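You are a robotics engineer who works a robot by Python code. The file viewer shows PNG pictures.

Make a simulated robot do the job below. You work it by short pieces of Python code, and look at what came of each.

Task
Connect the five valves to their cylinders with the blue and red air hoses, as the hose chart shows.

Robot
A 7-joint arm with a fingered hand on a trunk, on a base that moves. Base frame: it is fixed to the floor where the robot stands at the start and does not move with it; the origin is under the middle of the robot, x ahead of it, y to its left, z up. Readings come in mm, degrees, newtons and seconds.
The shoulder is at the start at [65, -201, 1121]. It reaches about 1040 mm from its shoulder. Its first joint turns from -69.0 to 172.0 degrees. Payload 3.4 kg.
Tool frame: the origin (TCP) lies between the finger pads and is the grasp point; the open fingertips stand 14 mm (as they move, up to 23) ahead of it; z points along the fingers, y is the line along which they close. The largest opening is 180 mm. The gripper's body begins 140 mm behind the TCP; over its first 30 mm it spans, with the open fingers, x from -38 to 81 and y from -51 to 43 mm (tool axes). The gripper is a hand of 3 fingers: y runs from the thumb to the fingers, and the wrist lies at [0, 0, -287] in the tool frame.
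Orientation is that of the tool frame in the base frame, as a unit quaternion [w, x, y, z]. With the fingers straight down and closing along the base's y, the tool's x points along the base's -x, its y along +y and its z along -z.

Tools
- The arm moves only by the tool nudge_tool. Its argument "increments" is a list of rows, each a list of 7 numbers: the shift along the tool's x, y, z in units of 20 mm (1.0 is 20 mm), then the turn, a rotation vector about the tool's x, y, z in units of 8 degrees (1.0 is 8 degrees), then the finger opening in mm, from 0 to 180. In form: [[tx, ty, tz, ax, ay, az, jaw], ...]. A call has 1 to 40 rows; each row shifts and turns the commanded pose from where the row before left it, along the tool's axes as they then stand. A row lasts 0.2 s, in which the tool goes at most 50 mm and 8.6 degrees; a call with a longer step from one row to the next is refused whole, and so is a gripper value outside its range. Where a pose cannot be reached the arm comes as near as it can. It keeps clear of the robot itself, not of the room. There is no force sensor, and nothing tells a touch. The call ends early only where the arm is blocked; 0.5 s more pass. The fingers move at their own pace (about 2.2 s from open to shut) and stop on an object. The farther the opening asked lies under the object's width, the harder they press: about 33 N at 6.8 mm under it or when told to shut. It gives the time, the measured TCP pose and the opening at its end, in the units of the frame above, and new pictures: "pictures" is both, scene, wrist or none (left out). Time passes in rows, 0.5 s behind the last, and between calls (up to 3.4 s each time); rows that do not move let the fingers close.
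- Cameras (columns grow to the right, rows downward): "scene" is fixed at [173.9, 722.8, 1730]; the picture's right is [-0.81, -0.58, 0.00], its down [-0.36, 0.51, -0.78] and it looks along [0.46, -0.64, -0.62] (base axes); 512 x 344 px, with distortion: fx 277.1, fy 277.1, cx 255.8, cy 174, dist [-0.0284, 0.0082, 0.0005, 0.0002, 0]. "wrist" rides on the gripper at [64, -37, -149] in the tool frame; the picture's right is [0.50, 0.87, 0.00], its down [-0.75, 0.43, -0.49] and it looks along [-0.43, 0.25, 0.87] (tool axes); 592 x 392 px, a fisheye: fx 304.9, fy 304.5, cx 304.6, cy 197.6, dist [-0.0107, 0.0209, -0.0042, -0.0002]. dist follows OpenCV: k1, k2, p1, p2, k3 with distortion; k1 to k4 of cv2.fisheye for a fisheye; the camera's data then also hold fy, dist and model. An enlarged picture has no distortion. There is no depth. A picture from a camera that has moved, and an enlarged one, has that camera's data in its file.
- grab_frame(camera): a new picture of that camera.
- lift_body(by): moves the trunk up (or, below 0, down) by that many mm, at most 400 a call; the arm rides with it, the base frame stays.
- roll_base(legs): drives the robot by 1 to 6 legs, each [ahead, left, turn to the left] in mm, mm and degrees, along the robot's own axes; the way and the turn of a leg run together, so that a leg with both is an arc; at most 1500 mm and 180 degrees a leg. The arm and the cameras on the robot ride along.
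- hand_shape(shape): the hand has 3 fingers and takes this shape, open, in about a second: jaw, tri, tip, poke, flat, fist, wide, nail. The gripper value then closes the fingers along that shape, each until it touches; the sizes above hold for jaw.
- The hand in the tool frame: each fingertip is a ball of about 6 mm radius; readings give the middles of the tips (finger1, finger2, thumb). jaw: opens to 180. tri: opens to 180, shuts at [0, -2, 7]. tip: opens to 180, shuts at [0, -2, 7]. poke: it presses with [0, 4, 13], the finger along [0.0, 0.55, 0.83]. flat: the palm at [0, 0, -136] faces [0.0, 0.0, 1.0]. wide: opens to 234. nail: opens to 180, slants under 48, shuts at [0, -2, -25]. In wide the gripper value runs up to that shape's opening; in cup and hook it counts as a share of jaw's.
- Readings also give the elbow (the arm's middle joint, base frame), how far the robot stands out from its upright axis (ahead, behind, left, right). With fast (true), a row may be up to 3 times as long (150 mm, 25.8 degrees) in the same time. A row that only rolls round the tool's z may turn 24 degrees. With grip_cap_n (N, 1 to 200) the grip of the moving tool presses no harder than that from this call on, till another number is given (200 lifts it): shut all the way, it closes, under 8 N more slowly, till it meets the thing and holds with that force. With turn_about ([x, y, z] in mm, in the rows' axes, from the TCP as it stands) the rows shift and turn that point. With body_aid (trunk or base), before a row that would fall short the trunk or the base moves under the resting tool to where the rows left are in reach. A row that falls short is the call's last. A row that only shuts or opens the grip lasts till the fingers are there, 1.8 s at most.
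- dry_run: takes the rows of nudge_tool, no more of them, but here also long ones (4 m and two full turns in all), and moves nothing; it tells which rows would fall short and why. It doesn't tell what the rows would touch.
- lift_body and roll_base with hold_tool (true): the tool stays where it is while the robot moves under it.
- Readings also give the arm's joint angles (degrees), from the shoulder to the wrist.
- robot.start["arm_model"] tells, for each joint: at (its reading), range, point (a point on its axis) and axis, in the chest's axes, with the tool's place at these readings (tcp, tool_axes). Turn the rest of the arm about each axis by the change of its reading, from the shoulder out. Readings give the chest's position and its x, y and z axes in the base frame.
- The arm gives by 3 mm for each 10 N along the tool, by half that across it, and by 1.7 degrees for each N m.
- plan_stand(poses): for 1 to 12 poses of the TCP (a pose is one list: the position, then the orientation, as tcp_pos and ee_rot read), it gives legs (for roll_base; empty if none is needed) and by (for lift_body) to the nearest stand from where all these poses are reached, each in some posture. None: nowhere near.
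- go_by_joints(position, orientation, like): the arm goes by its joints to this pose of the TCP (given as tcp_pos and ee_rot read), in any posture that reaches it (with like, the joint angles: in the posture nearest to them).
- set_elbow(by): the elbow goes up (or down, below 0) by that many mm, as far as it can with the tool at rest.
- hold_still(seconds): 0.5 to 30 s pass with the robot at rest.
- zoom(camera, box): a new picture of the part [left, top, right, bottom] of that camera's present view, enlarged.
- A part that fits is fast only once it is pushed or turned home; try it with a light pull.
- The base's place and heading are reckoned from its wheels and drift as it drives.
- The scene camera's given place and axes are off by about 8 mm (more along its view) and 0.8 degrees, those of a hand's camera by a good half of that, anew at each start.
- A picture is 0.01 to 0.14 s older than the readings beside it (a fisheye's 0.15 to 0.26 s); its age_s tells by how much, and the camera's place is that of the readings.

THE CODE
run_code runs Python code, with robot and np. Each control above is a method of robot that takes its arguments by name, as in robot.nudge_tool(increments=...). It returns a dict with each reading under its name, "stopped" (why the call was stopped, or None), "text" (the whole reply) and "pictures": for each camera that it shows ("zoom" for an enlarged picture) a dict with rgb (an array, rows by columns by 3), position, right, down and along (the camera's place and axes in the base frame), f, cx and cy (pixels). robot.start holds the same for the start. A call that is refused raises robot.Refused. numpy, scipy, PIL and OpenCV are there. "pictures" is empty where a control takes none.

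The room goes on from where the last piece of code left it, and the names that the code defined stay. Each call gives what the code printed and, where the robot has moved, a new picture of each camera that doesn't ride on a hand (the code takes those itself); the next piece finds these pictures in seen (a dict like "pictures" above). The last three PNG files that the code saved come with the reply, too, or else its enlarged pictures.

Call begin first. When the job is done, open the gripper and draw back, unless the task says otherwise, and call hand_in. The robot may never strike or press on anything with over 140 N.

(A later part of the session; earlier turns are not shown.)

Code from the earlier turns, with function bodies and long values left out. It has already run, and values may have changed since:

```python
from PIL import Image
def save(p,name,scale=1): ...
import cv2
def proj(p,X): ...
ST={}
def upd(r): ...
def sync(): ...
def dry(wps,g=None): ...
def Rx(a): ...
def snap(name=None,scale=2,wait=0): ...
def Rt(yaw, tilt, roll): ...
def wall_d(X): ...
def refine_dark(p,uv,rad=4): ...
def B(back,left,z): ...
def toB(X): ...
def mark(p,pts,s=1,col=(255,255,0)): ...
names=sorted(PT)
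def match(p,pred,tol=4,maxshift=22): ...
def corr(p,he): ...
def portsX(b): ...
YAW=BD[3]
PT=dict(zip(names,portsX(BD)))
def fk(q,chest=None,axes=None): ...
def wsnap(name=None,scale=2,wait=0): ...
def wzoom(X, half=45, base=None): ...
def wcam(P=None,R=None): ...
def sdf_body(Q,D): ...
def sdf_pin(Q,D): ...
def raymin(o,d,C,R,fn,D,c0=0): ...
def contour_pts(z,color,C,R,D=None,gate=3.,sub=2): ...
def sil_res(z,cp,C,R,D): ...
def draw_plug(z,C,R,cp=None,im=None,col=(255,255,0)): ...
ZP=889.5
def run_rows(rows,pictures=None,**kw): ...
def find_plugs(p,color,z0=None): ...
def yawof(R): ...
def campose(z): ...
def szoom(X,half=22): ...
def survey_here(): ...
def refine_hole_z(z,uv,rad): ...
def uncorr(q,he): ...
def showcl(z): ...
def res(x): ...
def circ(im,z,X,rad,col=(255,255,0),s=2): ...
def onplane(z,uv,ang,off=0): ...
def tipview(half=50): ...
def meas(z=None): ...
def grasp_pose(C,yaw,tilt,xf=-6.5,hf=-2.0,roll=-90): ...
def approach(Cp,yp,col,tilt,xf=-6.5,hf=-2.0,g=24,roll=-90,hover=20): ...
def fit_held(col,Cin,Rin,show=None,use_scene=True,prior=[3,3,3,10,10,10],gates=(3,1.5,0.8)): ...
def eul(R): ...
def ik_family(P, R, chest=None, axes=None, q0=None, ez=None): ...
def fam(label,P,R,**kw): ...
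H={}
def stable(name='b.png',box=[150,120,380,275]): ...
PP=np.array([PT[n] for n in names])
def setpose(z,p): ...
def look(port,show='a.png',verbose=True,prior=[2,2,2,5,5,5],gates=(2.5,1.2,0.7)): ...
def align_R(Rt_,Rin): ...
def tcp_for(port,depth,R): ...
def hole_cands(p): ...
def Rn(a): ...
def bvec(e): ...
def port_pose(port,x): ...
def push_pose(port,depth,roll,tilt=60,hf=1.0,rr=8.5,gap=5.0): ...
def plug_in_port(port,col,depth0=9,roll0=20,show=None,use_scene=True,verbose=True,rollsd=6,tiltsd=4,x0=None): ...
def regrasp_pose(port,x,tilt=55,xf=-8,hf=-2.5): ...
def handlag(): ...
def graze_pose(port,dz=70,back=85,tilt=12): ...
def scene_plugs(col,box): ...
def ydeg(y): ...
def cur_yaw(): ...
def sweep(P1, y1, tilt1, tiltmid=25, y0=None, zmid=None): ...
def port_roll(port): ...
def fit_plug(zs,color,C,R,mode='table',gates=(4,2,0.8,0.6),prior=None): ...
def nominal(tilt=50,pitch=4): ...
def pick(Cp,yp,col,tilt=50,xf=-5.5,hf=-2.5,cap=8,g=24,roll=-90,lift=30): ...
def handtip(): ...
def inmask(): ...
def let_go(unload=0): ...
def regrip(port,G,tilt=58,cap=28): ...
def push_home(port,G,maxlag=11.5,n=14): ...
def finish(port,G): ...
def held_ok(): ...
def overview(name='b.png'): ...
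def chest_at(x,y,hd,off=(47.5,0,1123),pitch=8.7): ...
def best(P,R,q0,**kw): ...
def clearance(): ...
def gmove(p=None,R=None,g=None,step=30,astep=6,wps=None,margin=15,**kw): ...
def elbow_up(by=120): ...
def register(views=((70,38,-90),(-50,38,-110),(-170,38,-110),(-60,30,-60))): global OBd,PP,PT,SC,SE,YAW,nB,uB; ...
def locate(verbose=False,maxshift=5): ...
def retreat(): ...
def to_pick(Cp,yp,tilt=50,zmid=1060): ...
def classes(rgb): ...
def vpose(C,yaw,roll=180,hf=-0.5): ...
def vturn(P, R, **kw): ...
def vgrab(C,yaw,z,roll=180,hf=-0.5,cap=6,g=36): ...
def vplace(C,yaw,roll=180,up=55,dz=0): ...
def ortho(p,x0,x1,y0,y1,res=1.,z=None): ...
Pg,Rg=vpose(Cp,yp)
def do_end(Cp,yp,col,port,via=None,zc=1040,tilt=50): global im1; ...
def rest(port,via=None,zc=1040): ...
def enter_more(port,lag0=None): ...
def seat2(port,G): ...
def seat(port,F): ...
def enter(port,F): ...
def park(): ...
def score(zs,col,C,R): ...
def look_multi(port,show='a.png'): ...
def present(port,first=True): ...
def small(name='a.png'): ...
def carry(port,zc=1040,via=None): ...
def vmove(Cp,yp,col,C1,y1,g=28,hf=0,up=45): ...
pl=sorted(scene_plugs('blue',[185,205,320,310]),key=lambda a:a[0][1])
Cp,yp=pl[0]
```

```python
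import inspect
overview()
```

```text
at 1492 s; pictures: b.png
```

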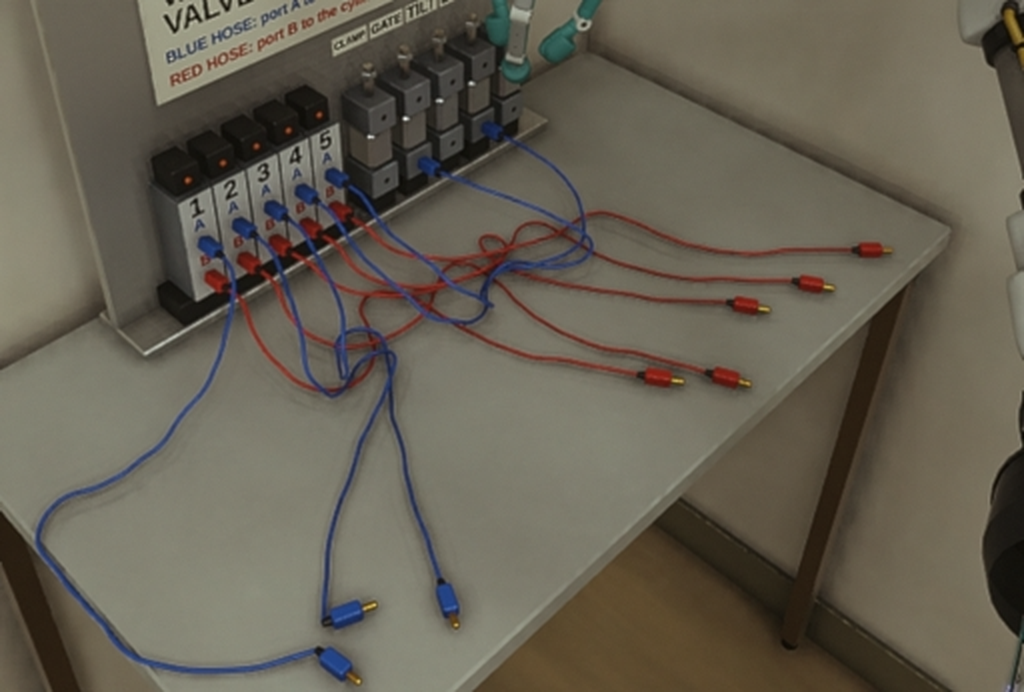

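```python
z=robot.zoom(camera='scene',box=[195,165,260,235])['pictures']['zoom'];save(z,'a.png',2)
print(z['rgb'].shape)
pl=sorted(scene_plugs('blue',[185,205,320,310]),key=lambda a:a[0][1]);print(pl)
```

```text
(346, 512, 3)
[(array([517.51, 278.34, 889.5 ]), 144.17734921073557), (array([575.27, 335.35, 889.5 ]), -118.39399140005062), (array([554.06, 374.  , 889.5 ]), 179.35206340873077)]
at 1492 s; pictures: a.png
```

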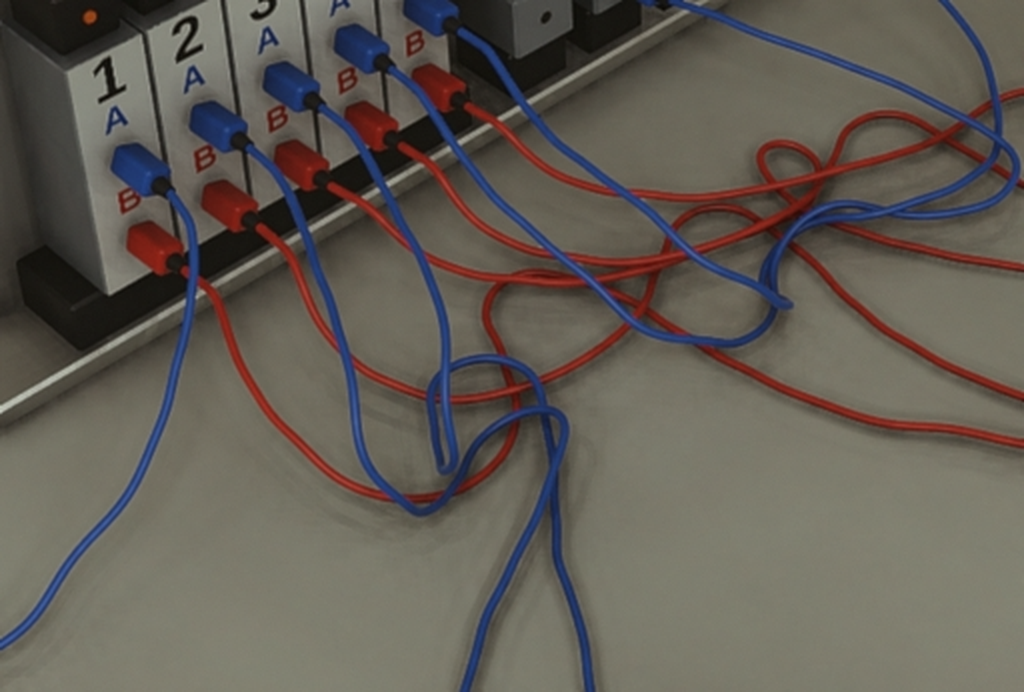

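```python
Cp,yp=pl[0]
gmove(B(220,20,1120),Rt(YAW,15,-90),step=40)
do_end(Cp+[1.5,-2,0],yp-1.5,'blue','STOPl',zc=1060); park(); overview()
```

```text
over plug [117.3, 34.9, -118.4, 93.0, 158.8, -75.9, 81.3] 330
plug [521.95 275.6  889.5 ] 144.4 0.12 [(95, 43)]
closed [-0.49  0.43  0.99] 18.0 [[11.8, 4.8, 6.5], [-9.6, 2.8, 5.7], [0.2, -9.7, 4.2]]
held 16.9 [[11.9, 5.1, 6.2], [-9.6, 2.8, 5.7], [-0.4, -8.3, 5.0]] [ 0.47  1.36 15.17] [141.89  -0.65   0.57] 0.23 [(66, 10)]
carried [134.8, 89.3, -121.4, 109.9, 69.0, -66.7, -140.1] [[12.3, 5.1, 6.1], [-10.3, 3.5, 5.2], [0.9, -8.1, 4.0]]
holes ['CLAMPl', 'STOPl', 'STOPu', 'TILTl'] 0.02
in hand [ 1.23  2.   15.04] [-3.56  2.96  2.89] 131
holes ['CLAMPl', 'STOPl', 'STOPu', 'TILTl'] 0.02
tip in/left/up [-12.65  -4.53   1.27] ang left/up [-3.73  3.39] Cin [ 1.24  2.04 15.07] 0.13 [(39, 22), (6, 18)] holes 4
d [ 0.74 -0.68 -0.82  0.02  0.05  0.02]
holes ['CLAMPl', 'STOPu', 'TILTl'] 0.02
tip in/left/up [-4.98 -0.64 -0.5 ] ang left/up [-1.84  1.25] Cin [ 1.25  2.28 15.75] 0.21 [(40, 23), (8, 20)] holes 3
mouth [-2.93  0.09  0.15] 1
  hand [-2.7  -0.21  0.  ] lag -2.0 chg 550
  hand [ 0.61 -1.3  -0.48] lag -0.9 chg 725
  hand [ 2.23 -0.47 -0.16] lag -1.4 chg 1768
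  hand [ 3.88 -0.71  0.21] lag -2.0 chg 3736
  hand [5.62 0.32 0.49] lag -2.5 chg 4719
  hand [ 6.74  0.17 -0.08] lag -3.5 chg 3164
  hand [8.47 0.04 0.01] lag -4.0 chg 5812
STOPl depth 7.2 roll 9 pitch -2.6 yaw -3.2 rms 0.21 [37, 5] holes 2
STOPl depth 7.1 roll 5 pitch -0.7 yaw -4.1 rms 0.31 [145, 27] holes 2
regrip 12.2 [[10.4, 4.9, 7.5], [-8.9, 4.5, 6.3], [-0.6, -8.5, 5.4]]
STOPl depth 7.1 roll 5 pitch -1.4 yaw -2.7 rms 0.24 [38, 6] holes 2
  depth 7.3 pitch -4.2 yaw -3.0 | hand 7.3 lag -0.2 [38, 5] 3
  depth 7.3 pitch -5.9 yaw -2.6 | hand 7.6 lag 1.7 [35, 4] 3
  depth 7.3 pitch -2.8 yaw -1.5 | hand 8.6 lag 2.9 [39, 4] 2
  depth 7.7 pitch -2.0 yaw -0.8 | hand 9.4 lag 4.4 [33, 5] 3
  depth 8.1 pitch -1.6 yaw -1.7 | hand 10.0 lag 5.2 [35, 6] 3
  depth 8.6 pitch -0.4 yaw -1.0 | hand 10.9 lag 5.8 [36, 6] 2
  depth 9.2 pitch -1.4 yaw 0.1 | hand 11.5 lag 6.7 [39, 6] 2
  depth 12.4 pitch -1.4 yaw -2.0 | hand 14.6 lag 5.1 [39, 4] 2
  depth 12.9 pitch -2.3 yaw -2.4 | hand 15.4 lag 5.9 [34, 6] 2
  depth 13.0 pitch -1.8 yaw -0.8 | hand 16.4 lag 6.3 [30, 8] 1
  depth 13.0 pitch -2.0 yaw -1.0 | hand 16.8 lag 7.4 [32, 7] 1
pull: hand gave 1.1, lag 1.8
STOPl depth 12.4 roll 3 pitch 1.2 yaw -0.4 rms 0.21 [124, 32] holes 2
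at 1586 s; pictures: scene, a.png, b.png
```

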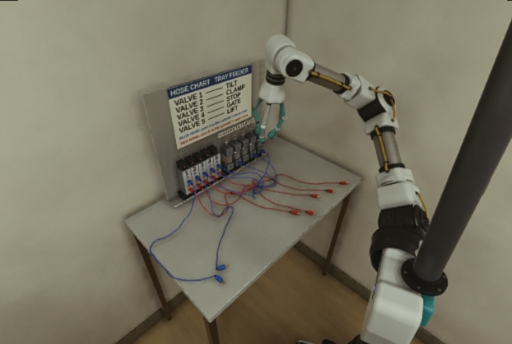

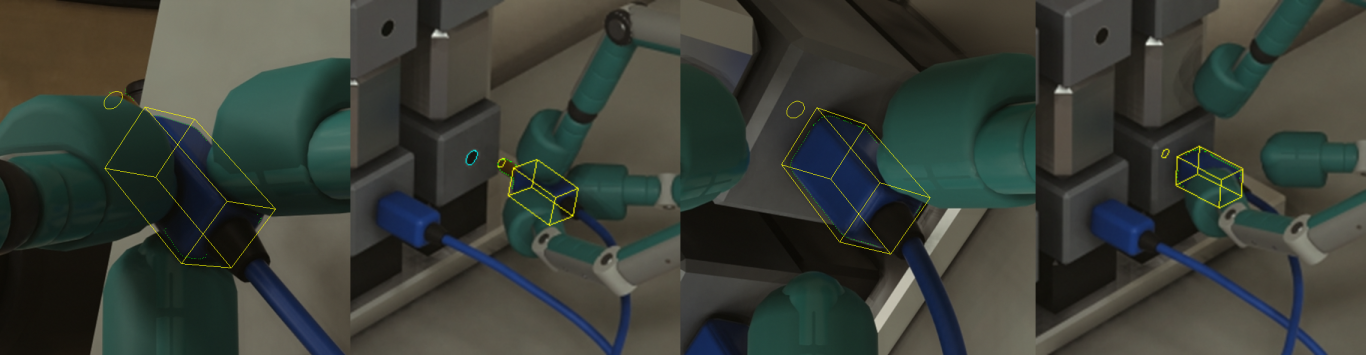

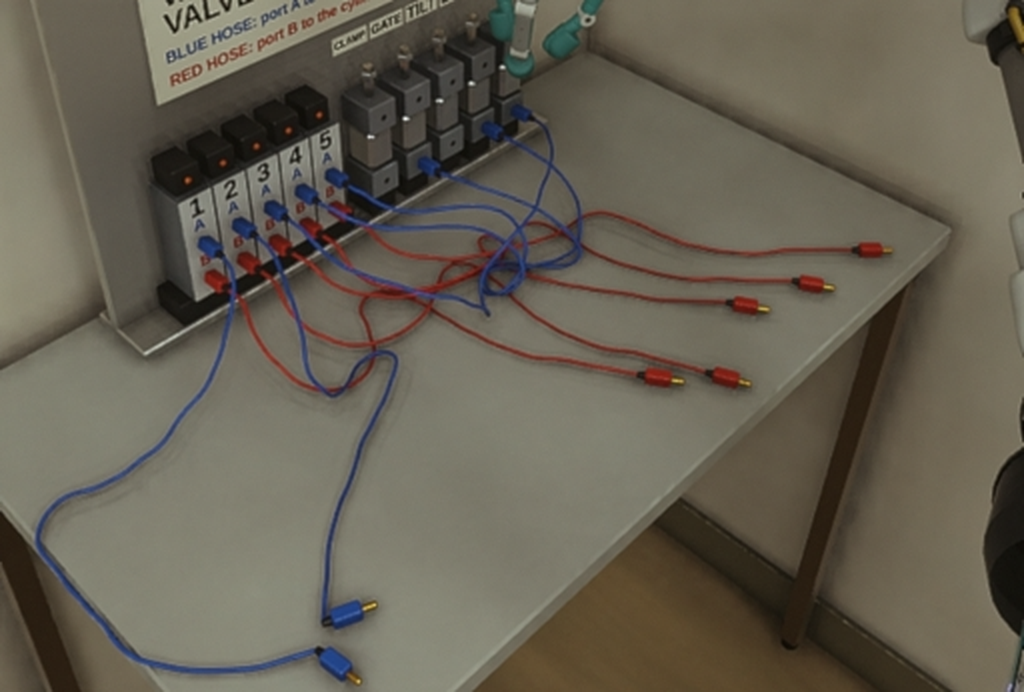

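```python
pl=sorted(scene_plugs('blue',[185,205,320,310]),key=lambda a:a[0][1]);print(pl)
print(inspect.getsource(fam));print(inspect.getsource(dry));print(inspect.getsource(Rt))
print(ST['joint angles'],cur_yaw())
for Cp,yp in pl:
    for roll in (180,0):
        Pg,Rg=vpose(np.array(Cp),yp,roll);print('v',roll);fam(Pg,Rg)
    Pg,Rg=grasp_pose(np.array(Cp),yp,50);print('g');fam(Pg,Rg)
Pg,Rg=vpose(np.array([520,250,ZP]),180);print('place');fam(Pg,Rg)
```

```text
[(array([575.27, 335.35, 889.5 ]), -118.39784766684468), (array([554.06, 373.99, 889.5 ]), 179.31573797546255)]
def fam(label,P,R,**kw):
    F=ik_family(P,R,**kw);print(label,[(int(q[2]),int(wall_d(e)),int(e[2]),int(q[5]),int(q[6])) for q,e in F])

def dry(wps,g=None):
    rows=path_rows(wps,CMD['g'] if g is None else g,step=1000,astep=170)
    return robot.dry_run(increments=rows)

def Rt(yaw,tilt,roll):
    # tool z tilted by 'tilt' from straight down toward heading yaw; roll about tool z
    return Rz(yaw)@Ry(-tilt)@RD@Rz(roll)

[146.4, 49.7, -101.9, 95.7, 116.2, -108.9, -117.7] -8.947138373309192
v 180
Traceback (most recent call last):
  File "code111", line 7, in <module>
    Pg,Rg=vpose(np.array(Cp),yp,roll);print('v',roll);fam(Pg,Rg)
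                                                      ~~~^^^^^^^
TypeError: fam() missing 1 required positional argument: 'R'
at 1586 s; pictures: 3011_zoom.png
```

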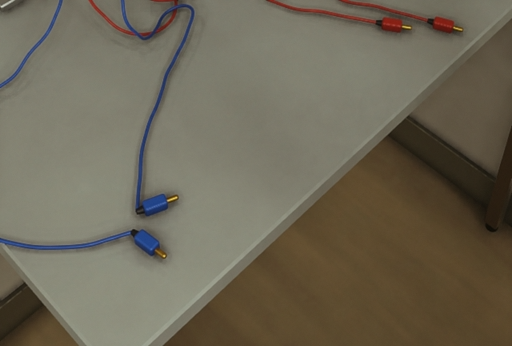

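```python
for Cp,yp in pl:
    for roll in (180,0):
        Pg,Rg=vpose(np.array(Cp),yp,roll);fam('v%d'%roll,Pg,Rg)
    Pg,Rg=grasp_pose(np.array(Cp),yp,50);fam('g',Pg,Rg)
Pg,Rg=vpose(np.array([520,250,ZP]),180);fam('place',Pg,Rg)
Pg,Rg=grasp_pose(np.array([520,250,ZP]),180,50);fam('g2',Pg,Rg)
Pg,Rg=grasp_pose(np.array([520,250,ZP]),160,50);fam('g2',Pg,Rg)
```

```text
v180 [(-145, 663, 1434, -40, -92), (-135, 599, 1406, -47, -75), (-125, 553, 1361, -57, -66), (-115, 524, 1310, -67, -61), (-105, 507, 1257, -76, -59), (-95, 500, 1205, -85, -57), (-85, 500, 1153, -94, -57), (-75, 508, 1100, -103, -57), (-65, 526, 1047, -113, -59)]
v0 [(-145, 658, 1432, -41, 87)]
g []
v180 [(-135, 644, 1415, -45, -14), (-125, 595, 1372, -55, -2), (-115, 563, 1320, -65, 3), (-105, 545, 1264, -75, 6), (-95, 536, 1208, -85, 8), (-85, 537, 1152, -95, 8), (-75, 546, 1095, -104, 8), (-65, 564, 1039, -114, 6)]
v0 [(-95, 530, 1208, -85, -171), (-85, 530, 1152, -94, -171), (-75, 539, 1096, -104, -171)]
g [(-125, 706, 1186, -111, 48), (-115, 693, 1178, -112, 52), (-105, 680, 1165, -113, 55)]
place [(-145, 571, 1460, -34, -18), (-135, 495, 1411, -47, -3), (-125, 453, 1356, -59, 2), (-115, 428, 1303, -69, 4), (-105, 414, 1252, -77, 6), (-95, 408, 1204, -86, 7), (-85, 408, 1156, -94, 7), (-75, 415, 1107, -102, 7), (-65, 430, 1057, -111, 7)]
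g2 [(-135, 587, 1268, -97, 43), (-125, 560, 1245, -99, 49), (-115, 538, 1218, -101, 55), (-105, 521, 1188, -105, 60), (-95, 510, 1156, -109, 65)]
g2 [(-125, 487, 1253, -87, 62)]
at 1586 s; pictures: none, as the robot has not moved
```

```python
Cp,yp=pl[0]
gmove(B(260,120,1150),Rt(YAW,5,-90),step=40)
vmove(Cp+[3.5,-2.5,0],yp,'blue',[530,235],170)
print(ST['joint angles']);overview()
```

```text
[576.08 334.59 889.76] -120.69106162925607 0.1979662115171667 [(136, 74)]
closed 16.9 [[7.2, 4.7, 5.5], [-8.1, 5.7, 6.1], [0.5, -15.5, 7.1]]
lifted 17.5 [[7.9, 5.0, 6.0], [-8.6, 5.8, 5.9], [0.5, -15.5, 7.1]]
[147.8, 27.8, -123.9, 121.9, 128.4, -66.4, 88.3]
at 1612 s; pictures: scene, a.png, b.png
```

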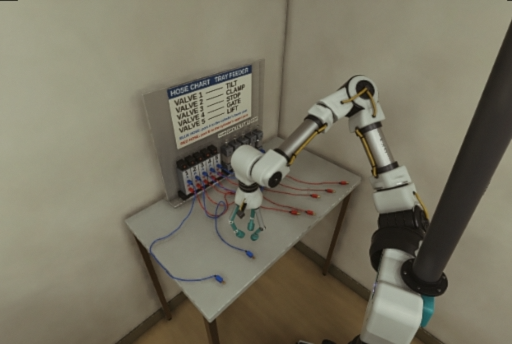

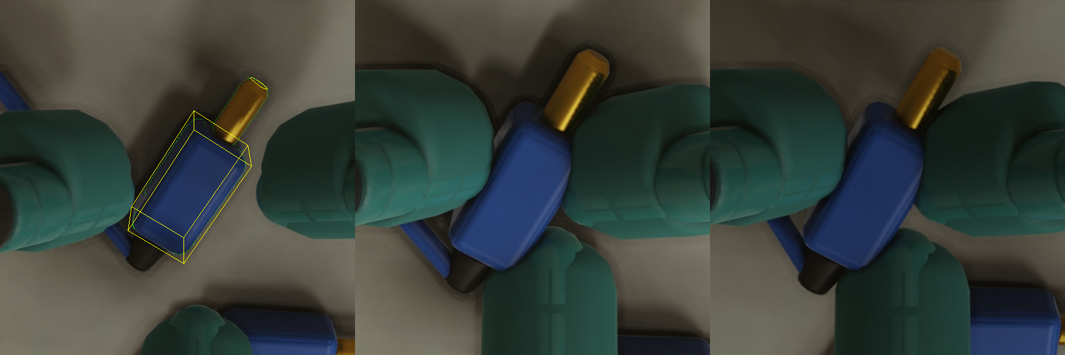

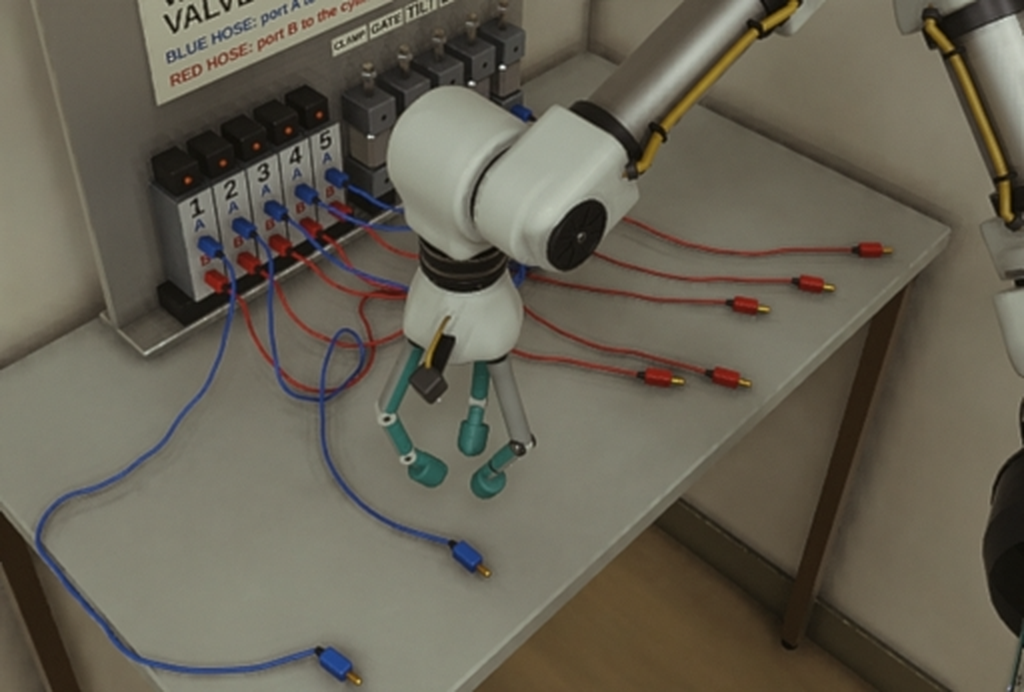

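```python
pl=sorted(scene_plugs('blue',[185,205,320,310]),key=lambda a:a[0][1]);print(pl,cur_yaw())
Cp,yp=pl[0]
assert np.hypot(Cp[0]-530,Cp[1]-235)<20
do_end(Cp+[1.5,-2,0],yp-1.5,'blue','CLAMPl',zc=1060); park(); overview()
```

```text
[(array([529.87, 234.57, 889.5 ]), 173.34652469349328), (array([554.06, 374.02, 889.5 ]), 179.39734103870444)] 169.99999999999997
over plug [117.2, 20.9, -121.8, 75.7, 157.9, -100.0, 57.6] 419
plug [532.19 233.12 889.5 ] 171.5 0.11 [(100, 46)]
closed [-0.27 -0.75 -0.13] 18.4 [[11.2, 3.7, 5.8], [-11.0, 4.4, 5.1], [-0.5, -8.8, 4.1]]
held 15.9 [[11.4, 5.0, 6.3], [-10.7, 5.3, 6.1], [0.2, -7.2, 5.2]] [-0.88  2.08 14.54] [170.74   4.32  -0.19] 0.27 [(64, 0)]
carried [129.2, 69.2, -124.1, 119.9, 62.2, -67.4, -107.8] [[11.1, 3.8, 5.6], [-10.5, 3.4, 6.1], [-0.3, -6.9, 4.2]]
holes ['CLAMPl', 'CLAMPu', 'GATEu'] 0.04
in hand [-0.18  2.65 15.84] [-1.15 12.12  0.66] 80
holes ['CLAMPl', 'CLAMPu', 'GATEu'] 0.04
tip in/left/up [-14.6    1.51  -3.01] ang left/up [-0.42 -5.47] Cin [-0.27  2.75 15.94] 0.21 [(23, 5), (7, 18)] holes 3
holes ['CLAMPl', 'CLAMPu', 'GATEu'] 0.05
in hand [-0.19  2.71 15.83] [-1.31 12.98  1.08] 87
holes ['CLAMPl', 'CLAMPu', 'GATEu'] 0.05
tip in/left/up [-13.64   0.02  -0.84] ang left/up [ 0.4  -0.63] Cin [-0.2   2.63 15.8 ] 0.24 [(21, 6), (6, 21)] holes 3
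d [ 0.21 -0.29 -0.69 -0.02 -0.02  0.09]
holes ['CLAMPu', 'GATEu'] 0.02
tip in/left/up [-5.43 -0.1   0.58] ang left/up [ 0.34 -0.81] Cin [-0.27  2.68 15.59] 0.11 [(23, 7), (7, 18)] holes 2
mouth [-2.91 -0.25 -0.14] 2
  hand [-1.38 -0.34  0.22] lag -0.7 chg 375
  hand [ 0.28 -0.37  0.27] lag -1.2 chg 437
  hand [ 2.   -0.32  0.55] lag -1.7 chg 908
  hand [3.95 0.69 0.08] lag -1.9 chg 1802
  hand [5.7  0.63 0.05] lag -2.4 chg 3022
  hand [ 6.99  0.62 -0.44] lag -3.3 chg 2306
  hand [8.78 0.1  0.31] lag -3.7 chg 4144
CLAMPl depth 7.7 roll 15 pitch 0.2 yaw -1.7 rms 0.28 [25, 8] holes 2
CLAMPl depth 6.0 roll 9 pitch 0.6 yaw -0.9 rms 0.17 [170, 22] holes 2
regrip 13.2 [[10.6, 5.3, 6.1], [-8.8, 3.9, 5.7], [0.1, -6.1, 4.5]]
CLAMPl depth 7.5 roll 11 pitch -4.4 yaw -1.8 rms 0.1 [32, 6] holes 2
  depth 6.9 pitch -3.3 yaw -0.8 | hand 7.3 lag 0.2 [28, 3] 2
  depth 6.2 pitch -2.0 yaw -0.1 | hand 7.2 lag 2.5 [28, 3] 2
  depth 6.4 pitch -0.6 yaw -0.8 | hand 7.7 lag 4.2 [26, 4] 2
  depth 7.2 pitch -0.9 yaw -1.6 | hand 8.5 lag 4.9 [24, 6] 2
  depth 7.9 pitch -0.4 yaw 1.3 | hand 9.9 lag 5.0 [32, 4] 1
  depth 8.3 pitch -1.4 yaw -0.0 | hand 9.8 lag 6.6 [29, 7] 1
  depth 8.4 pitch 0.9 yaw -0.4 | hand 10.9 lag 7.0 [32, 4] 1
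  depth 12.2 pitch 0.5 yaw 2.0 | hand 14.8 lag 4.6 [34, 9] 1
  depth 11.6 pitch 6.9 yaw 3.7 | hand 14.6 lag 6.3 [30, 6] 0
  depth 12.1 pitch 1.7 yaw 3.5 | hand 15.1 lag 7.3 [31, 7] 0
pull: hand gave 1.9, lag 2.0
CLAMPl depth 12.1 roll 8 pitch 2.0 yaw -1.8 rms 0.26 [132, 32] holes 2
at 1683 s; pictures: scene, a.png, b.png
```

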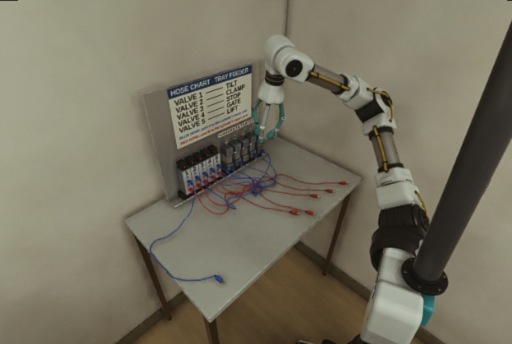

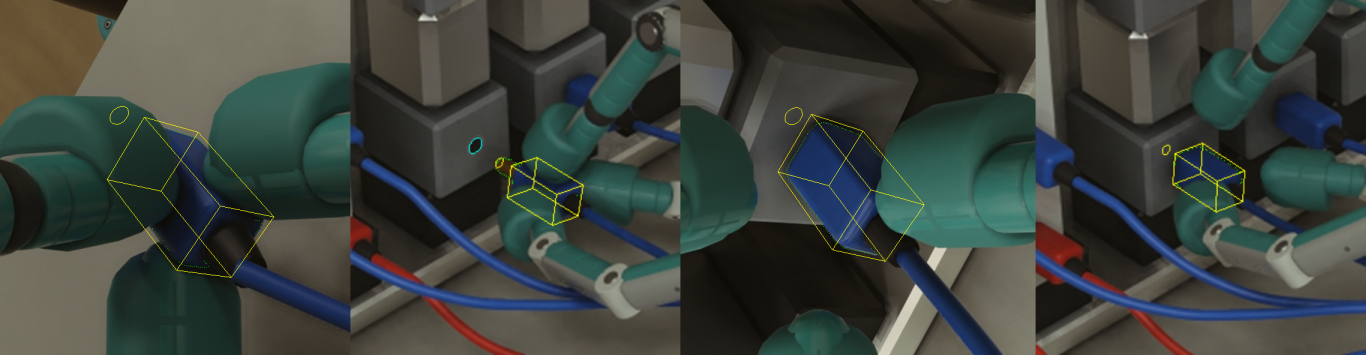

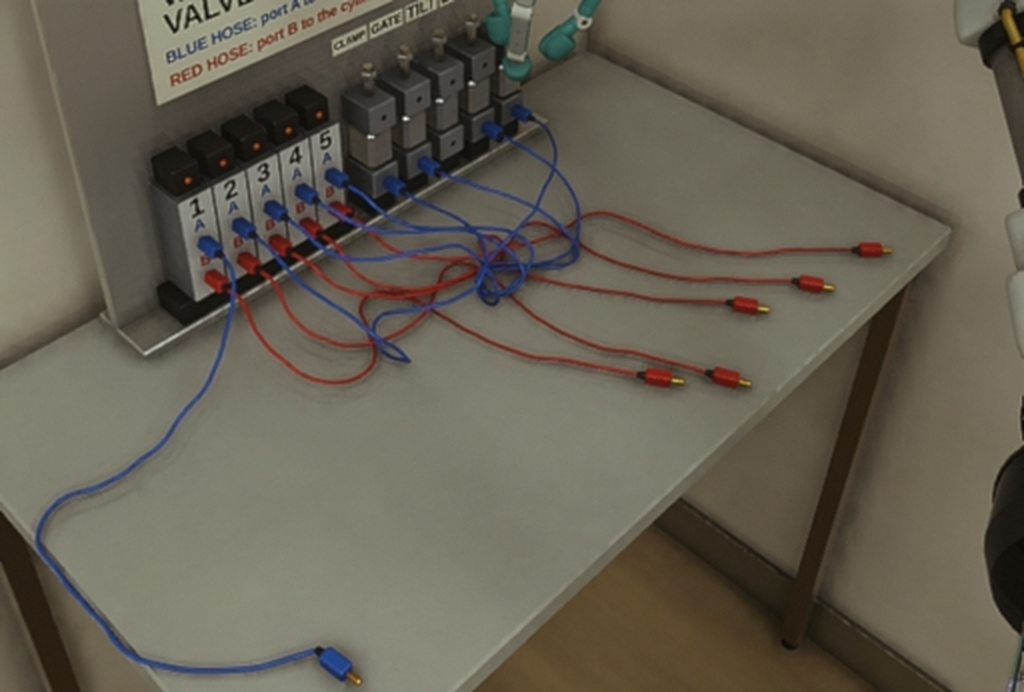

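```python
pl=sorted(scene_plugs('blue',[185,215,320,310]),key=lambda a:a[0][1]);print(pl)
Cp,yp=pl[-1]
gmove(B(260,120,1150),Rt(YAW,5,-90),step=40)
vmove(Cp+[1.5,-1,0],yp-1.5,'blue',[530,240],160)
print(ST['joint angles']);overview()
```

```text
[(array([554.11, 374.2 , 889.5 ]), 179.37895953118291)]
[554.87 373.75 889.52] 178.62639176717084 0.17972725503541373 [(132, 70)]
closed 16.7 [[7.1, 6.8, 6.0], [-7.0, 5.6, 4.7], [-0.1, -15.8, 6.5]]
lifted 17.0 [[6.4, 6.5, 5.2], [-5.9, 5.9, 4.6], [-0.1, -15.8, 6.5]]
[147.0, 26.6, -123.3, 121.0, 128.5, -66.9, 98.8]
at 1710 s; pictures: scene, a.png, b.png
```

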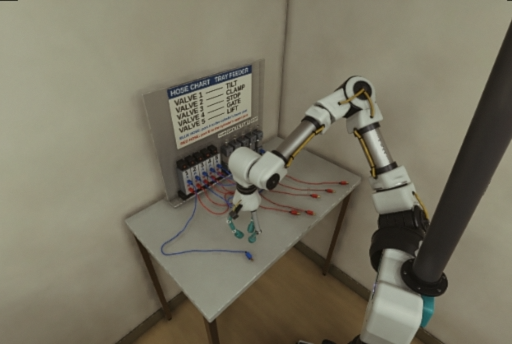

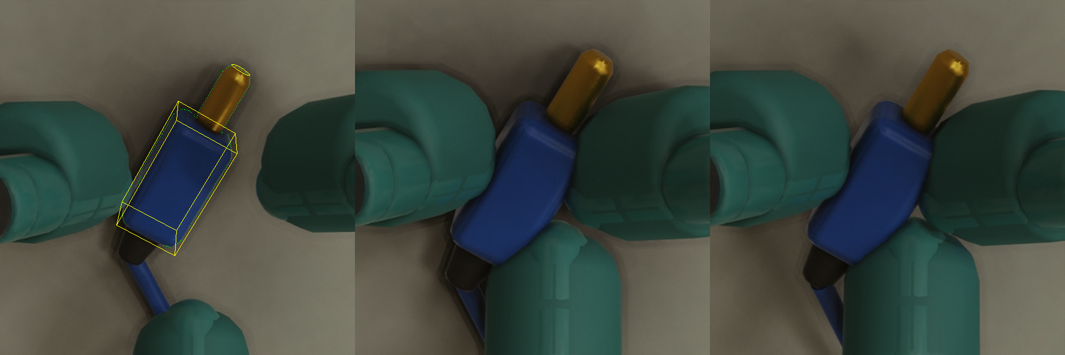

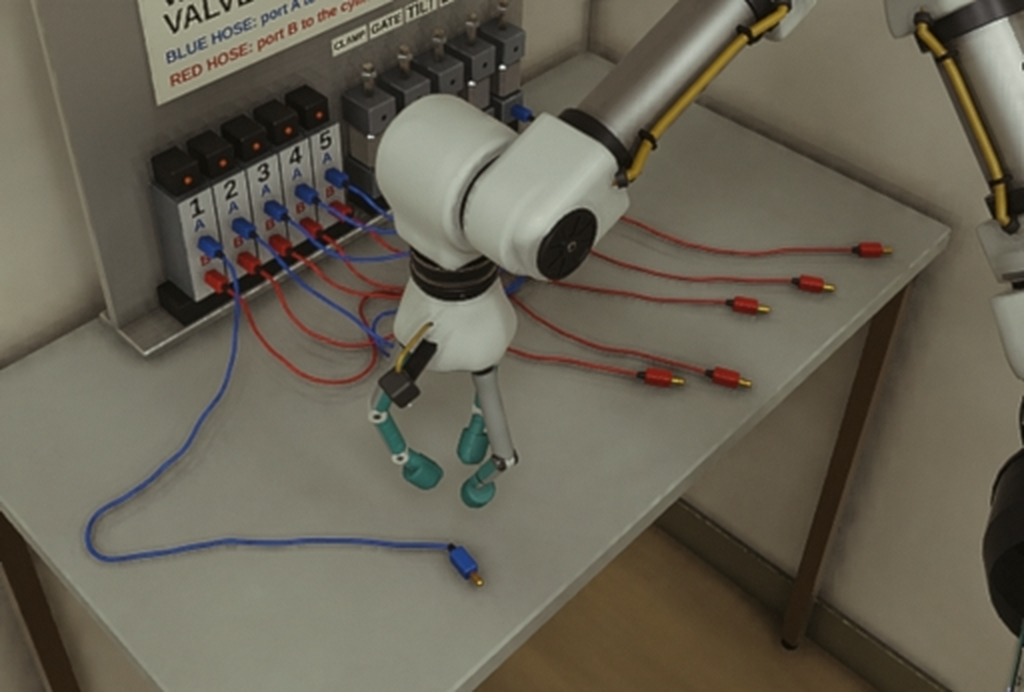

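```python
pl=sorted(scene_plugs('blue',[185,215,320,310]),key=lambda a:a[0][1]);print(pl,cur_yaw())
Cp,yp=pl[0]
assert np.hypot(Cp[0]-530,Cp[1]-240)<20
do_end(Cp+[2,-2,0],yp-1.5,'blue','TILTl',zc=1060); park(); overview()
```

```text
[(array([528.86, 241.19, 889.5 ]), 162.19463441120223)] 159.99999999999997
over plug [117.4, 25.9, -121.7, 79.7, 160.0, -93.4, 64.9] 383
plug [531.95 239.96 889.5 ] 161.3 0.1 [(88, 44)]
closed [ 1.1  -0.12 -0.7 ] 13.4 [[10.5, 5.4, 6.2], [-10.9, 4.7, 6.0], [-0.3, -7.4, 4.5]]
held 12.7 [[10.5, 5.4, 6.2], [-10.6, 5.1, 6.5], [-0.3, -7.4, 4.5]] [-0.02  1.74 14.81] [160.76   4.06  -0.28] 0.25 [(68, 0)]
carried [127.8, 82.0, -118.8, 117.1, 64.2, -67.2, -124.3] [[11.3, 6.2, 6.4], [-10.6, 5.1, 6.5], [-0.1, -7.7, 5.4]]
holes ['LIFTu', 'TILTl', 'TILTu'] 0.04
in hand [-0.27  2.68 16.71] [-1.53  8.42  0.91] 84
holes ['LIFTu', 'TILTl', 'TILTu'] 0.05
tip in/left/up [-12.55   0.02  -1.98] ang left/up [-2.04 -1.68] Cin [-0.33  2.59 16.59] 0.22 [(29, 5), (6, 15)] holes 3
d [ 1.42  0.26 -0.83 -0.03  0.08  0.03]
holes ['LIFTu', 'TILTu'] 0.03
tip in/left/up [-5.38 -0.12  0.33] ang left/up [-0.74 -0.28] Cin [-0.35  2.58 16.39] 0.15 [(27, 6), (6, 19)] holes 2
mouth [-2.1  -0.26  0.2 ] 2
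  hand [-0.75  0.35 -0.79] lag -0.8 chg 387
  hand [ 0.42 -0.27 -0.44] lag -1.9 chg 605
  hand [2.05 0.06 0.64] lag -2.4 chg 763
  hand [ 3.76 -0.19  0.95] lag -2.9 chg 1864
  hand [6.06 0.23 1.2 ] lag -2.8 chg 3034
  hand [6.92 0.4  1.05] lag -4.2 chg 2797
  hand [8.79 0.52 0.66] lag -4.5 chg 4792
TILTl depth 7.7 roll 9 pitch 0.3 yaw -2.2 rms 0.28 [27, 6] holes 2
TILTl depth 6.6 roll 4 pitch 0.1 yaw -1.4 rms 0.24 [158, 22] holes 1
regrip 12.6 [[10.3, 5.2, 7.1], [-9.2, 3.1, 7.6], [0.1, -6.0, 4.0]]
TILTl depth 7.6 roll 8 pitch -2.6 yaw -2.0 rms 0.15 [29, 4] holes 2
  depth 7.7 pitch -3.3 yaw -2.1 | hand 7.6 lag -0.0 [24, 5] 2
  depth 7.5 pitch -1.6 yaw -0.3 | hand 8.2 lag 1.6 [29, 5] 1
  depth 7.6 pitch -2.0 yaw -0.8 | hand 8.3 lag 3.7 [26, 4] 1
  depth 7.9 pitch -1.1 yaw -1.7 | hand 9.0 lag 5.2 [25, 3] 1
  depth 8.7 pitch 0.7 yaw 3.6 | hand 11.0 lag 4.6 [26, 5] 1
  depth 11.6 pitch -0.4 yaw 3.5 | hand 13.8 lag 3.4 [31, 5] 1
  depth 13.1 pitch -1.5 yaw 2.4 | hand 14.5 lag 4.9 [29, 5] 1
  depth 12.9 pitch -1.5 yaw -3.1 | hand 15.1 lag 5.8 [31, 7] 1
  depth 13.0 pitch -2.4 yaw -3.1 | hand 15.4 lag 6.9 [27, 7] 1
  depth 13.3 pitch -3.5 yaw 6.4 | hand 17.1 lag 6.8 [32, 8] 1
  depth 11.6 pitch 0.3 yaw 0.1 | hand 20.2 lag 5.2 [33, 0] 1
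slipping
pull: hand gave 1.8, lag 1.6
TILTl depth 12.0 roll 6 pitch -0.8 yaw -1.0 rms 0.2 [108, 25] holes 2
at 1789 s; pictures: scene, a.png, b.png
```

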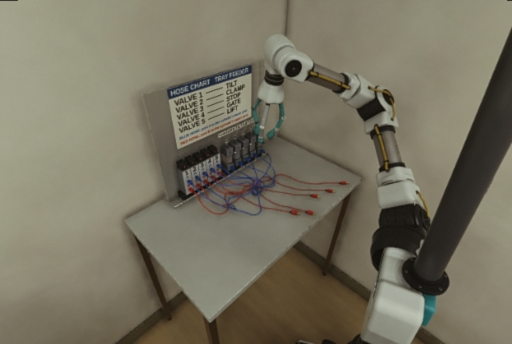

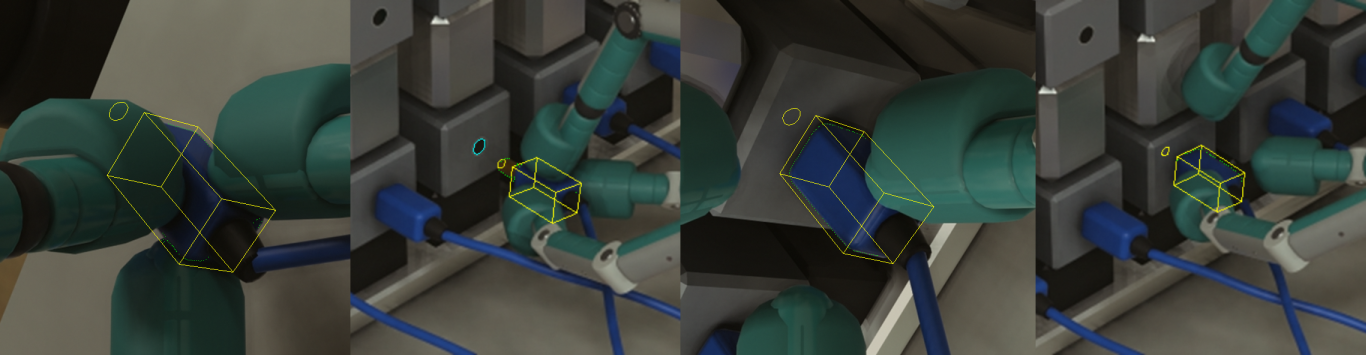

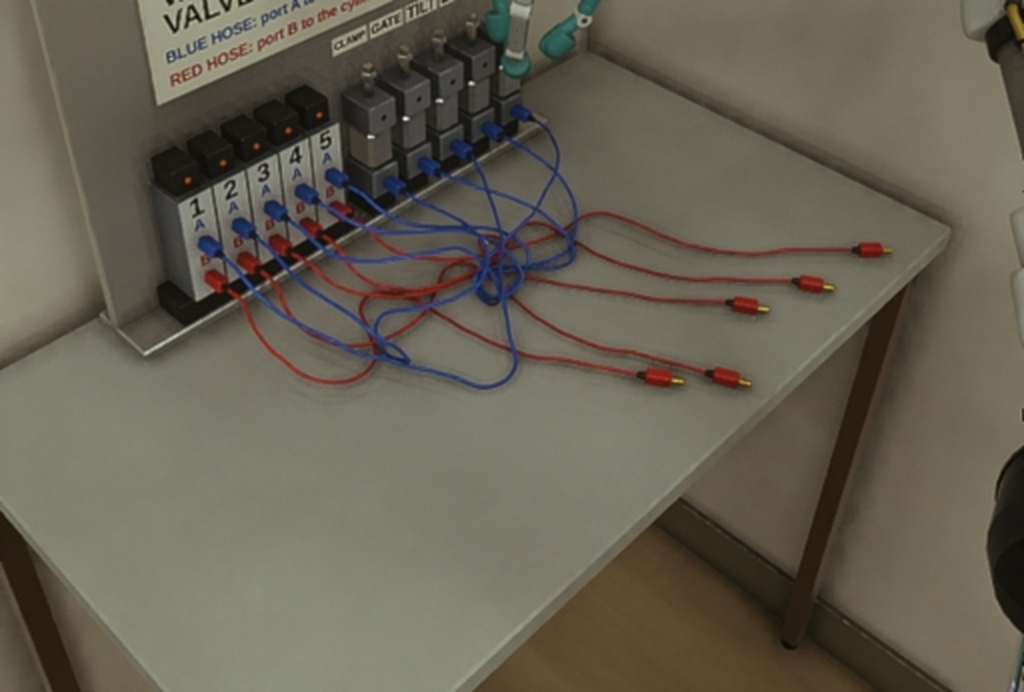

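```python
pr=sorted(scene_plugs('red',[275,160,365,225]),key=lambda a:-a[0][1])
for Cp,yp in pr:
    print(Cp,round(yp,1))
    Pg,Rg=grasp_pose(np.array(Cp),yp,50);fam(' g',Pg,Rg)
    Pg,Rg=vpose(np.array(Cp),yp);fam(' v',Pg,Rg)
for port in ['CLAMPu','GATEu','TILTu','LIFTu','STOPu']:
    H['Cin'],H['Rin']=np.array([0,2.2,15.8]),nominal(50,7)[1]
    Ri=Rn(port_roll(port))@align_R(Rt(YAW,50,-90),H['Rin']);fam(port,tcp_for(port,-14,Ri),Ri);print(toB(PT[port]),port_roll(port))
print({k:ST[k] for k in ST if k not in('pictures','text')})
```

```text
[500.43 -43.42 889.5 ] -151.4
 g [(-145, 427, 1304, -99, 17), (-135, 394, 1273, -105, 22), (-125, 371, 1241, -111, 26)]
 v [(-145, 183, 1233, -81, -56), (-135, 180, 1214, -84, -56), (-125, 178, 1201, -86, -56), (-115, 178, 1190, -88, -56), (-105, 177, 1181, -90, -56), (-95, 177, 1172, -91, -56), (-85, 177, 1164, -92, -56), (-75, 178, 1156, -94, -56), (-65, 178, 1147, -95, -55), (-55, 179, 1136, -97, -55), (-45, 181, 1123, -99, -55)]
[446.4  -82.91 889.5 ] -159.0
 g [(-145, 344, 1296, -100, 25), (-135, 317, 1262, -106, 29), (-125, 299, 1232, -111, 33)]
 v []
[ 477.29 -190.18  889.5 ] -154.1
 g [(-145, 301, 1268, -107, 11), (-135, 282, 1240, -113, 14)]
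 v [(-145, 157, 1059, -110, -77), (-135, 147, 1094, -104, -77), (-125, 143, 1115, -101, -77), (-115, 141, 1131, -98, -77), (-105, 140, 1144, -96, -77), (-95, 139, 1156, -94, -77), (-85, 139, 1167, -92, -77), (-75, 139, 1179, -90, -77), (-65, 140, 1191, -88, -77), (-55, 141, 1207, -85, -77), (-45, 144, 1228, -82, -78)]
[ 434.51 -263.45  889.5 ] -153.9
 g [(-145, 231, 1239, -113, 8)]
 v [(-125, 153, 1042, -113, -90), (-115, 141, 1082, -106, -90), (-105, 135, 1114, -101, -90), (-95, 133, 1142, -96, -90), (-85, 132, 1170, -91, -90), (-75, 133, 1198, -87, -90), (-65, 137, 1230, -81, -90), (-55, 147, 1271, -74, -91), (-45, 171, 1333, -63, -93)]
[ 403.03 -357.98  889.5 ] -137.7
 g []
 v [(-115, 153, 1039, -114, -123), (-105, 140, 1088, -105, -122), (-95, 134, 1131, -98, -122), (-85, 133, 1173, -91, -122), (-75, 136, 1217, -83, -122), (-65, 146, 1269, -75, -123), (-55, 173, 1339, -62, -127)]
CLAMPu [(-145, 216, 1249, -46, -84), (-135, 211, 1226, -49, -88), (-125, 209, 1208, -51, -91), (-115, 207, 1191, -53, -94), (-105, 207, 1176, -55, -97), (-95, 207, 1161, -57, -99), (-85, 208, 1146, -59, -101), (-75, 210, 1130, -61, -104), (-65, 214, 1112, -63, -107), (-55, 219, 1091, -65, -110), (-45, 228, 1066, -68, -114)]
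[  -0.    -80.   1021.26] 7.0682617799560745
GATEu [(-145, 193, 1227, -45, -94), (-135, 191, 1210, -48, -97), (-125, 189, 1196, -49, -99), (-115, 189, 1183, -51, -101), (-105, 189, 1172, -52, -103), (-95, 189, 1161, -54, -105), (-85, 190, 1150, -55, -107), (-75, 191, 1139, -56, -109), (-65, 193, 1125, -58, -111), (-55, 196, 1110, -60, -113), (-45, 201, 1090, -62, -116)]
[  -0.   -132.   1021.26] 5.001781999622651
TILTu [(-145, 176, 1205, -44, -104), (-135, 175, 1193, -46, -106), (-125, 175, 1184, -47, -108), (-115, 175, 1176, -48, -109), (-105, 175, 1168, -49, -110), (-95, 175, 1161, -50, -111), (-85, 175, 1154, -51, -113), (-75, 176, 1147, -52, -114), (-65, 177, 1138, -53, -115), (-55, 178, 1128, -54, -117), (-45, 180, 1115, -56, -119)]
[  -0.   -184.   1021.26] 3.078870459786586
LIFTu [(-145, 164, 1184, -43, -115), (-135, 164, 1177, -44, -116), (-125, 164, 1173, -45, -117), (-115, 164, 1169, -46, -117), (-105, 164, 1165, -46, -118), (-95, 164, 1162, -47, -119), (-85, 164, 1158, -47, -119), (-75, 165, 1154, -48, -120), (-65, 165, 1150, -48, -120), (-55, 165, 1145, -49, -121), (-45, 166, 1138, -50, -122)]
[  -0.   -236.   1021.26] 1.2889746870300698
STOPu [(-145, 157, 1164, -43, -126), (-135, 157, 1163, -43, -126), (-125, 157, 1163, -43, -126), (-115, 157, 1162, -43, -126), (-105, 157, 1162, -43, -126), (-95, 157, 1161, -43, -126), (-85, 157, 1161, -43, -126), (-75, 157, 1161, -43, -126), (-65, 157, 1160, -43, -126), (-55, 157, 1160, -43, -127), (-45, 157, 1159, -43, -127)]
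[  -0.   -288.   1021.26] 0.0
{'stopped': None, 'clock': 1789.2, 'tcp_pos': [634.5, 11.3, 1252.1], 'ee_rot': [0.057, -0.646, 0.758, -0.068], 'grip_width': 25.1, 'shape': 'jaw', 'fingertips': [[17.2, 10.8, 6.9], [-16.7, 9.3, 8.3], [0.0, -19.2, 8.3]], 'joint angles': [145.6, 49.3, -101.5, 95.9, 116.0, -108.6, -117.2], 'elbow': [332.3, -190.3, 1373.5], 'trunk travel left (down, up)': [-273.0, 270.0], 'robot x, y, heading': [49.2, 254.4, 6.5], 'stands out': [613.0, 283.0, 270.0, 557.0], 'chest position': [81.7, 252.2, 1167.7], 'chest axes': [[0.9883, 0.1153, -0.0999], [-0.1154, 0.9933, 0.0048], [0.0997, 0.0068, 0.995]], 'arm_model': {'at': [167.28, -16.37, -76.62, 51.22, 152.61, -115.12, 1.7], 'range': [[-66.0, 170.0], [-23.0, 147.0], [-147.0, 147.0], [2.0, 144.0], [-164.0, 164.0], [-115.0, 115.0], [-172.0, 172.0]], 'point': [[17.3, -125.7, 0.3], [17.3, -200.6, 0.4], [41.4, -168.0, 108.4], [88.6, -62.1, 353.7], [89.2, 29.0, 428.9], [132.6, 249.4, 539.8], [141.0, 249.5, 485.4]], 'axis': [[-0.0001, -1.0, 0.0003], [0.976, -0.0001, -0.218], [0.2091, 0.2821, 0.9363], [-0.9353, -0.2219, 0.2757], [-0.0916, 0.9043, 0.4169], [0.9877, 0.0292, 0.1536], [0.1537, 0.0016, -0.9881]], 'slides': [False, False, False, False, False, False, False], 'tcp': [176.7, 249.8, 256.0], 'tool_axes': [[-0.9881, 0.0004, -0.1537], [0.0002, 1.0, 0.0017], [0.1537, 0.0016, -0.9881]]}, "joints allow a turn about the tool's z of": [300.0, -50.0], 'stopped in row 8': 'the arm was blocked; the commanded pose is now the measured one', 'out of reach, approached as far as the arm can': 'row 1'}
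at 1789 s; pictures: 3415_zoom.png
```

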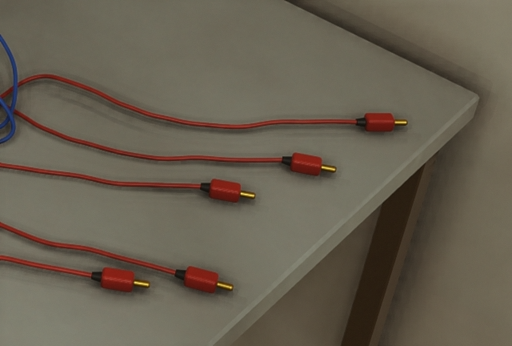

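```python
for k in ['stopped in row 8','out of reach, approached as far as the arm can']: ST.pop(k,None)
upd(robot.lift_body(by=80));sync();print(ST['chest position'],ST['tcp_pos'],ST['robot x, y, heading'])
for Cp,yp in pr:
    print(Cp,round(yp,1))
    Pg,Rg=grasp_pose(np.array(Cp),yp,50);fam(' g',Pg,Rg)
for port in ['CLAMPu','STOPu']:
    Ri=Rn(port_roll(port))@align_R(Rt(YAW,50,-90),H['Rin']);fam(port,tcp_for(port,-14,Ri),Ri)
print(PT['1B'],PT['5B'],toB(PT['1B']),toB(PT['5B']))
```

```text
[64.2, 249.3, 1245.4] [637.1, 11.0, 1331.2] [49.1, 254.5, 6.5]
[500.43 -43.42 889.5 ] -151.4
 g [(-145, 450, 1327, -94, 14), (-135, 417, 1300, -100, 19), (-125, 393, 1271, -106, 23), (-115, 376, 1242, -112, 25)]
[446.4  -82.91 889.5 ] -159.0
 g [(-145, 371, 1330, -94, 22), (-135, 342, 1300, -100, 26), (-125, 321, 1271, -105, 29), (-115, 307, 1244, -110, 31)]
[ 477.29 -190.18  889.5 ] -154.1
 g [(-145, 330, 1308, -99, 8), (-135, 308, 1283, -105, 11), (-125, 293, 1259, -110, 13), (-115, 282, 1236, -114, 14)]
[ 434.51 -263.45  889.5 ] -153.9
 g [(-145, 260, 1295, -102, 6), (-135, 245, 1272, -107, 7), (-125, 236, 1251, -112, 8)]
[ 403.03 -357.98  889.5 ] -137.7
 g [(-145, 192, 1267, -107, -6), (-135, 187, 1251, -110, -7), (-125, 183, 1238, -112, -7), (-115, 181, 1227, -114, -8)]
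CLAMPu [(-145, 228, 1307, -41, -71), (-135, 221, 1284, -44, -77), (-125, 217, 1264, -46, -81), (-115, 214, 1246, -48, -85), (-105, 213, 1229, -49, -89), (-95, 213, 1212, -51, -92), (-85, 213, 1195, -53, -95), (-75, 215, 1177, -54, -99), (-65, 219, 1157, -56, -102), (-55, 225, 1134, -58, -107), (-45, 235, 1107, -61, -112)]
STOPu [(-145, 160, 1252, -31, -108), (-135, 160, 1245, -32, -110), (-125, 159, 1241, -32, -111), (-115, 159, 1237, -33, -112), (-105, 159, 1233, -33, -113), (-95, 159, 1229, -34, -114), (-85, 159, 1226, -34, -115), (-75, 159, 1222, -35, -116), (-65, 159, 1217, -35, -117), (-55, 159, 1212, -36, -118), (-45, 160, 1205, -37, -120)]
[917.43 148.39 943.26] [892.55  -9.66 943.26] [ -0.   160.   943.26] [  0.     0.   943.26]
at 1791 s; pictures: scene
```

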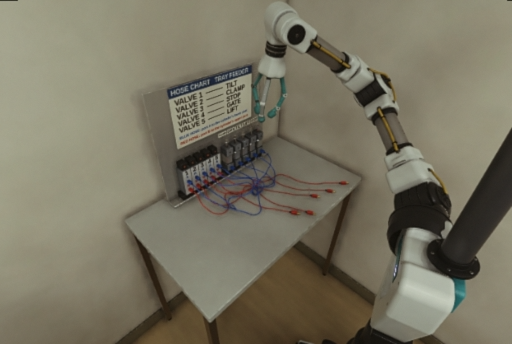

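```python
gmove(B(220,-20,1200),Rt(YAW,15,-90),step=40)
ims=[]
for port in ['TILTu']:
    Ri=Rn(port_roll(port))@align_R(Rt(YAW,50,-90),H['Rin'])
    gmove(tcp_for(port,-70,Ri)+[0,0,30],Ri,step=30,g=16);sync();elbow_up();gmove(tcp_for(port,-5,Ri),Ri,step=15);upd(robot.hold_still(seconds=0.7))
    p=locate(True);print(p['d'],ST['joint angles'])
    im=p['rgb'].copy();im=cv2.resize(im,None,fx=2,fy=2,interpolation=cv2.INTER_CUBIC)
    for n,u in zip(names,proj(p,PP)):
        if 0<u[0]<592 and 0<u[1]<392: cv2.putText(im,n,(int(u[0]*2)+8,int(u[1]*2)),0,0.45,(255,255,0),1)
    Image.fromarray(im).save('a.png')
```

```text
holes ['CLAMPu', 'GATEu', 'LIFTu', 'TILTu'] 0.38
[ 0.53 -0.18 -0.3   0.02  0.1  -0.04] [97.8, 78.4, -114.1, 106.0, 25.8, -40.3, -97.8]
at 1802 s; pictures: scene, a.png
```

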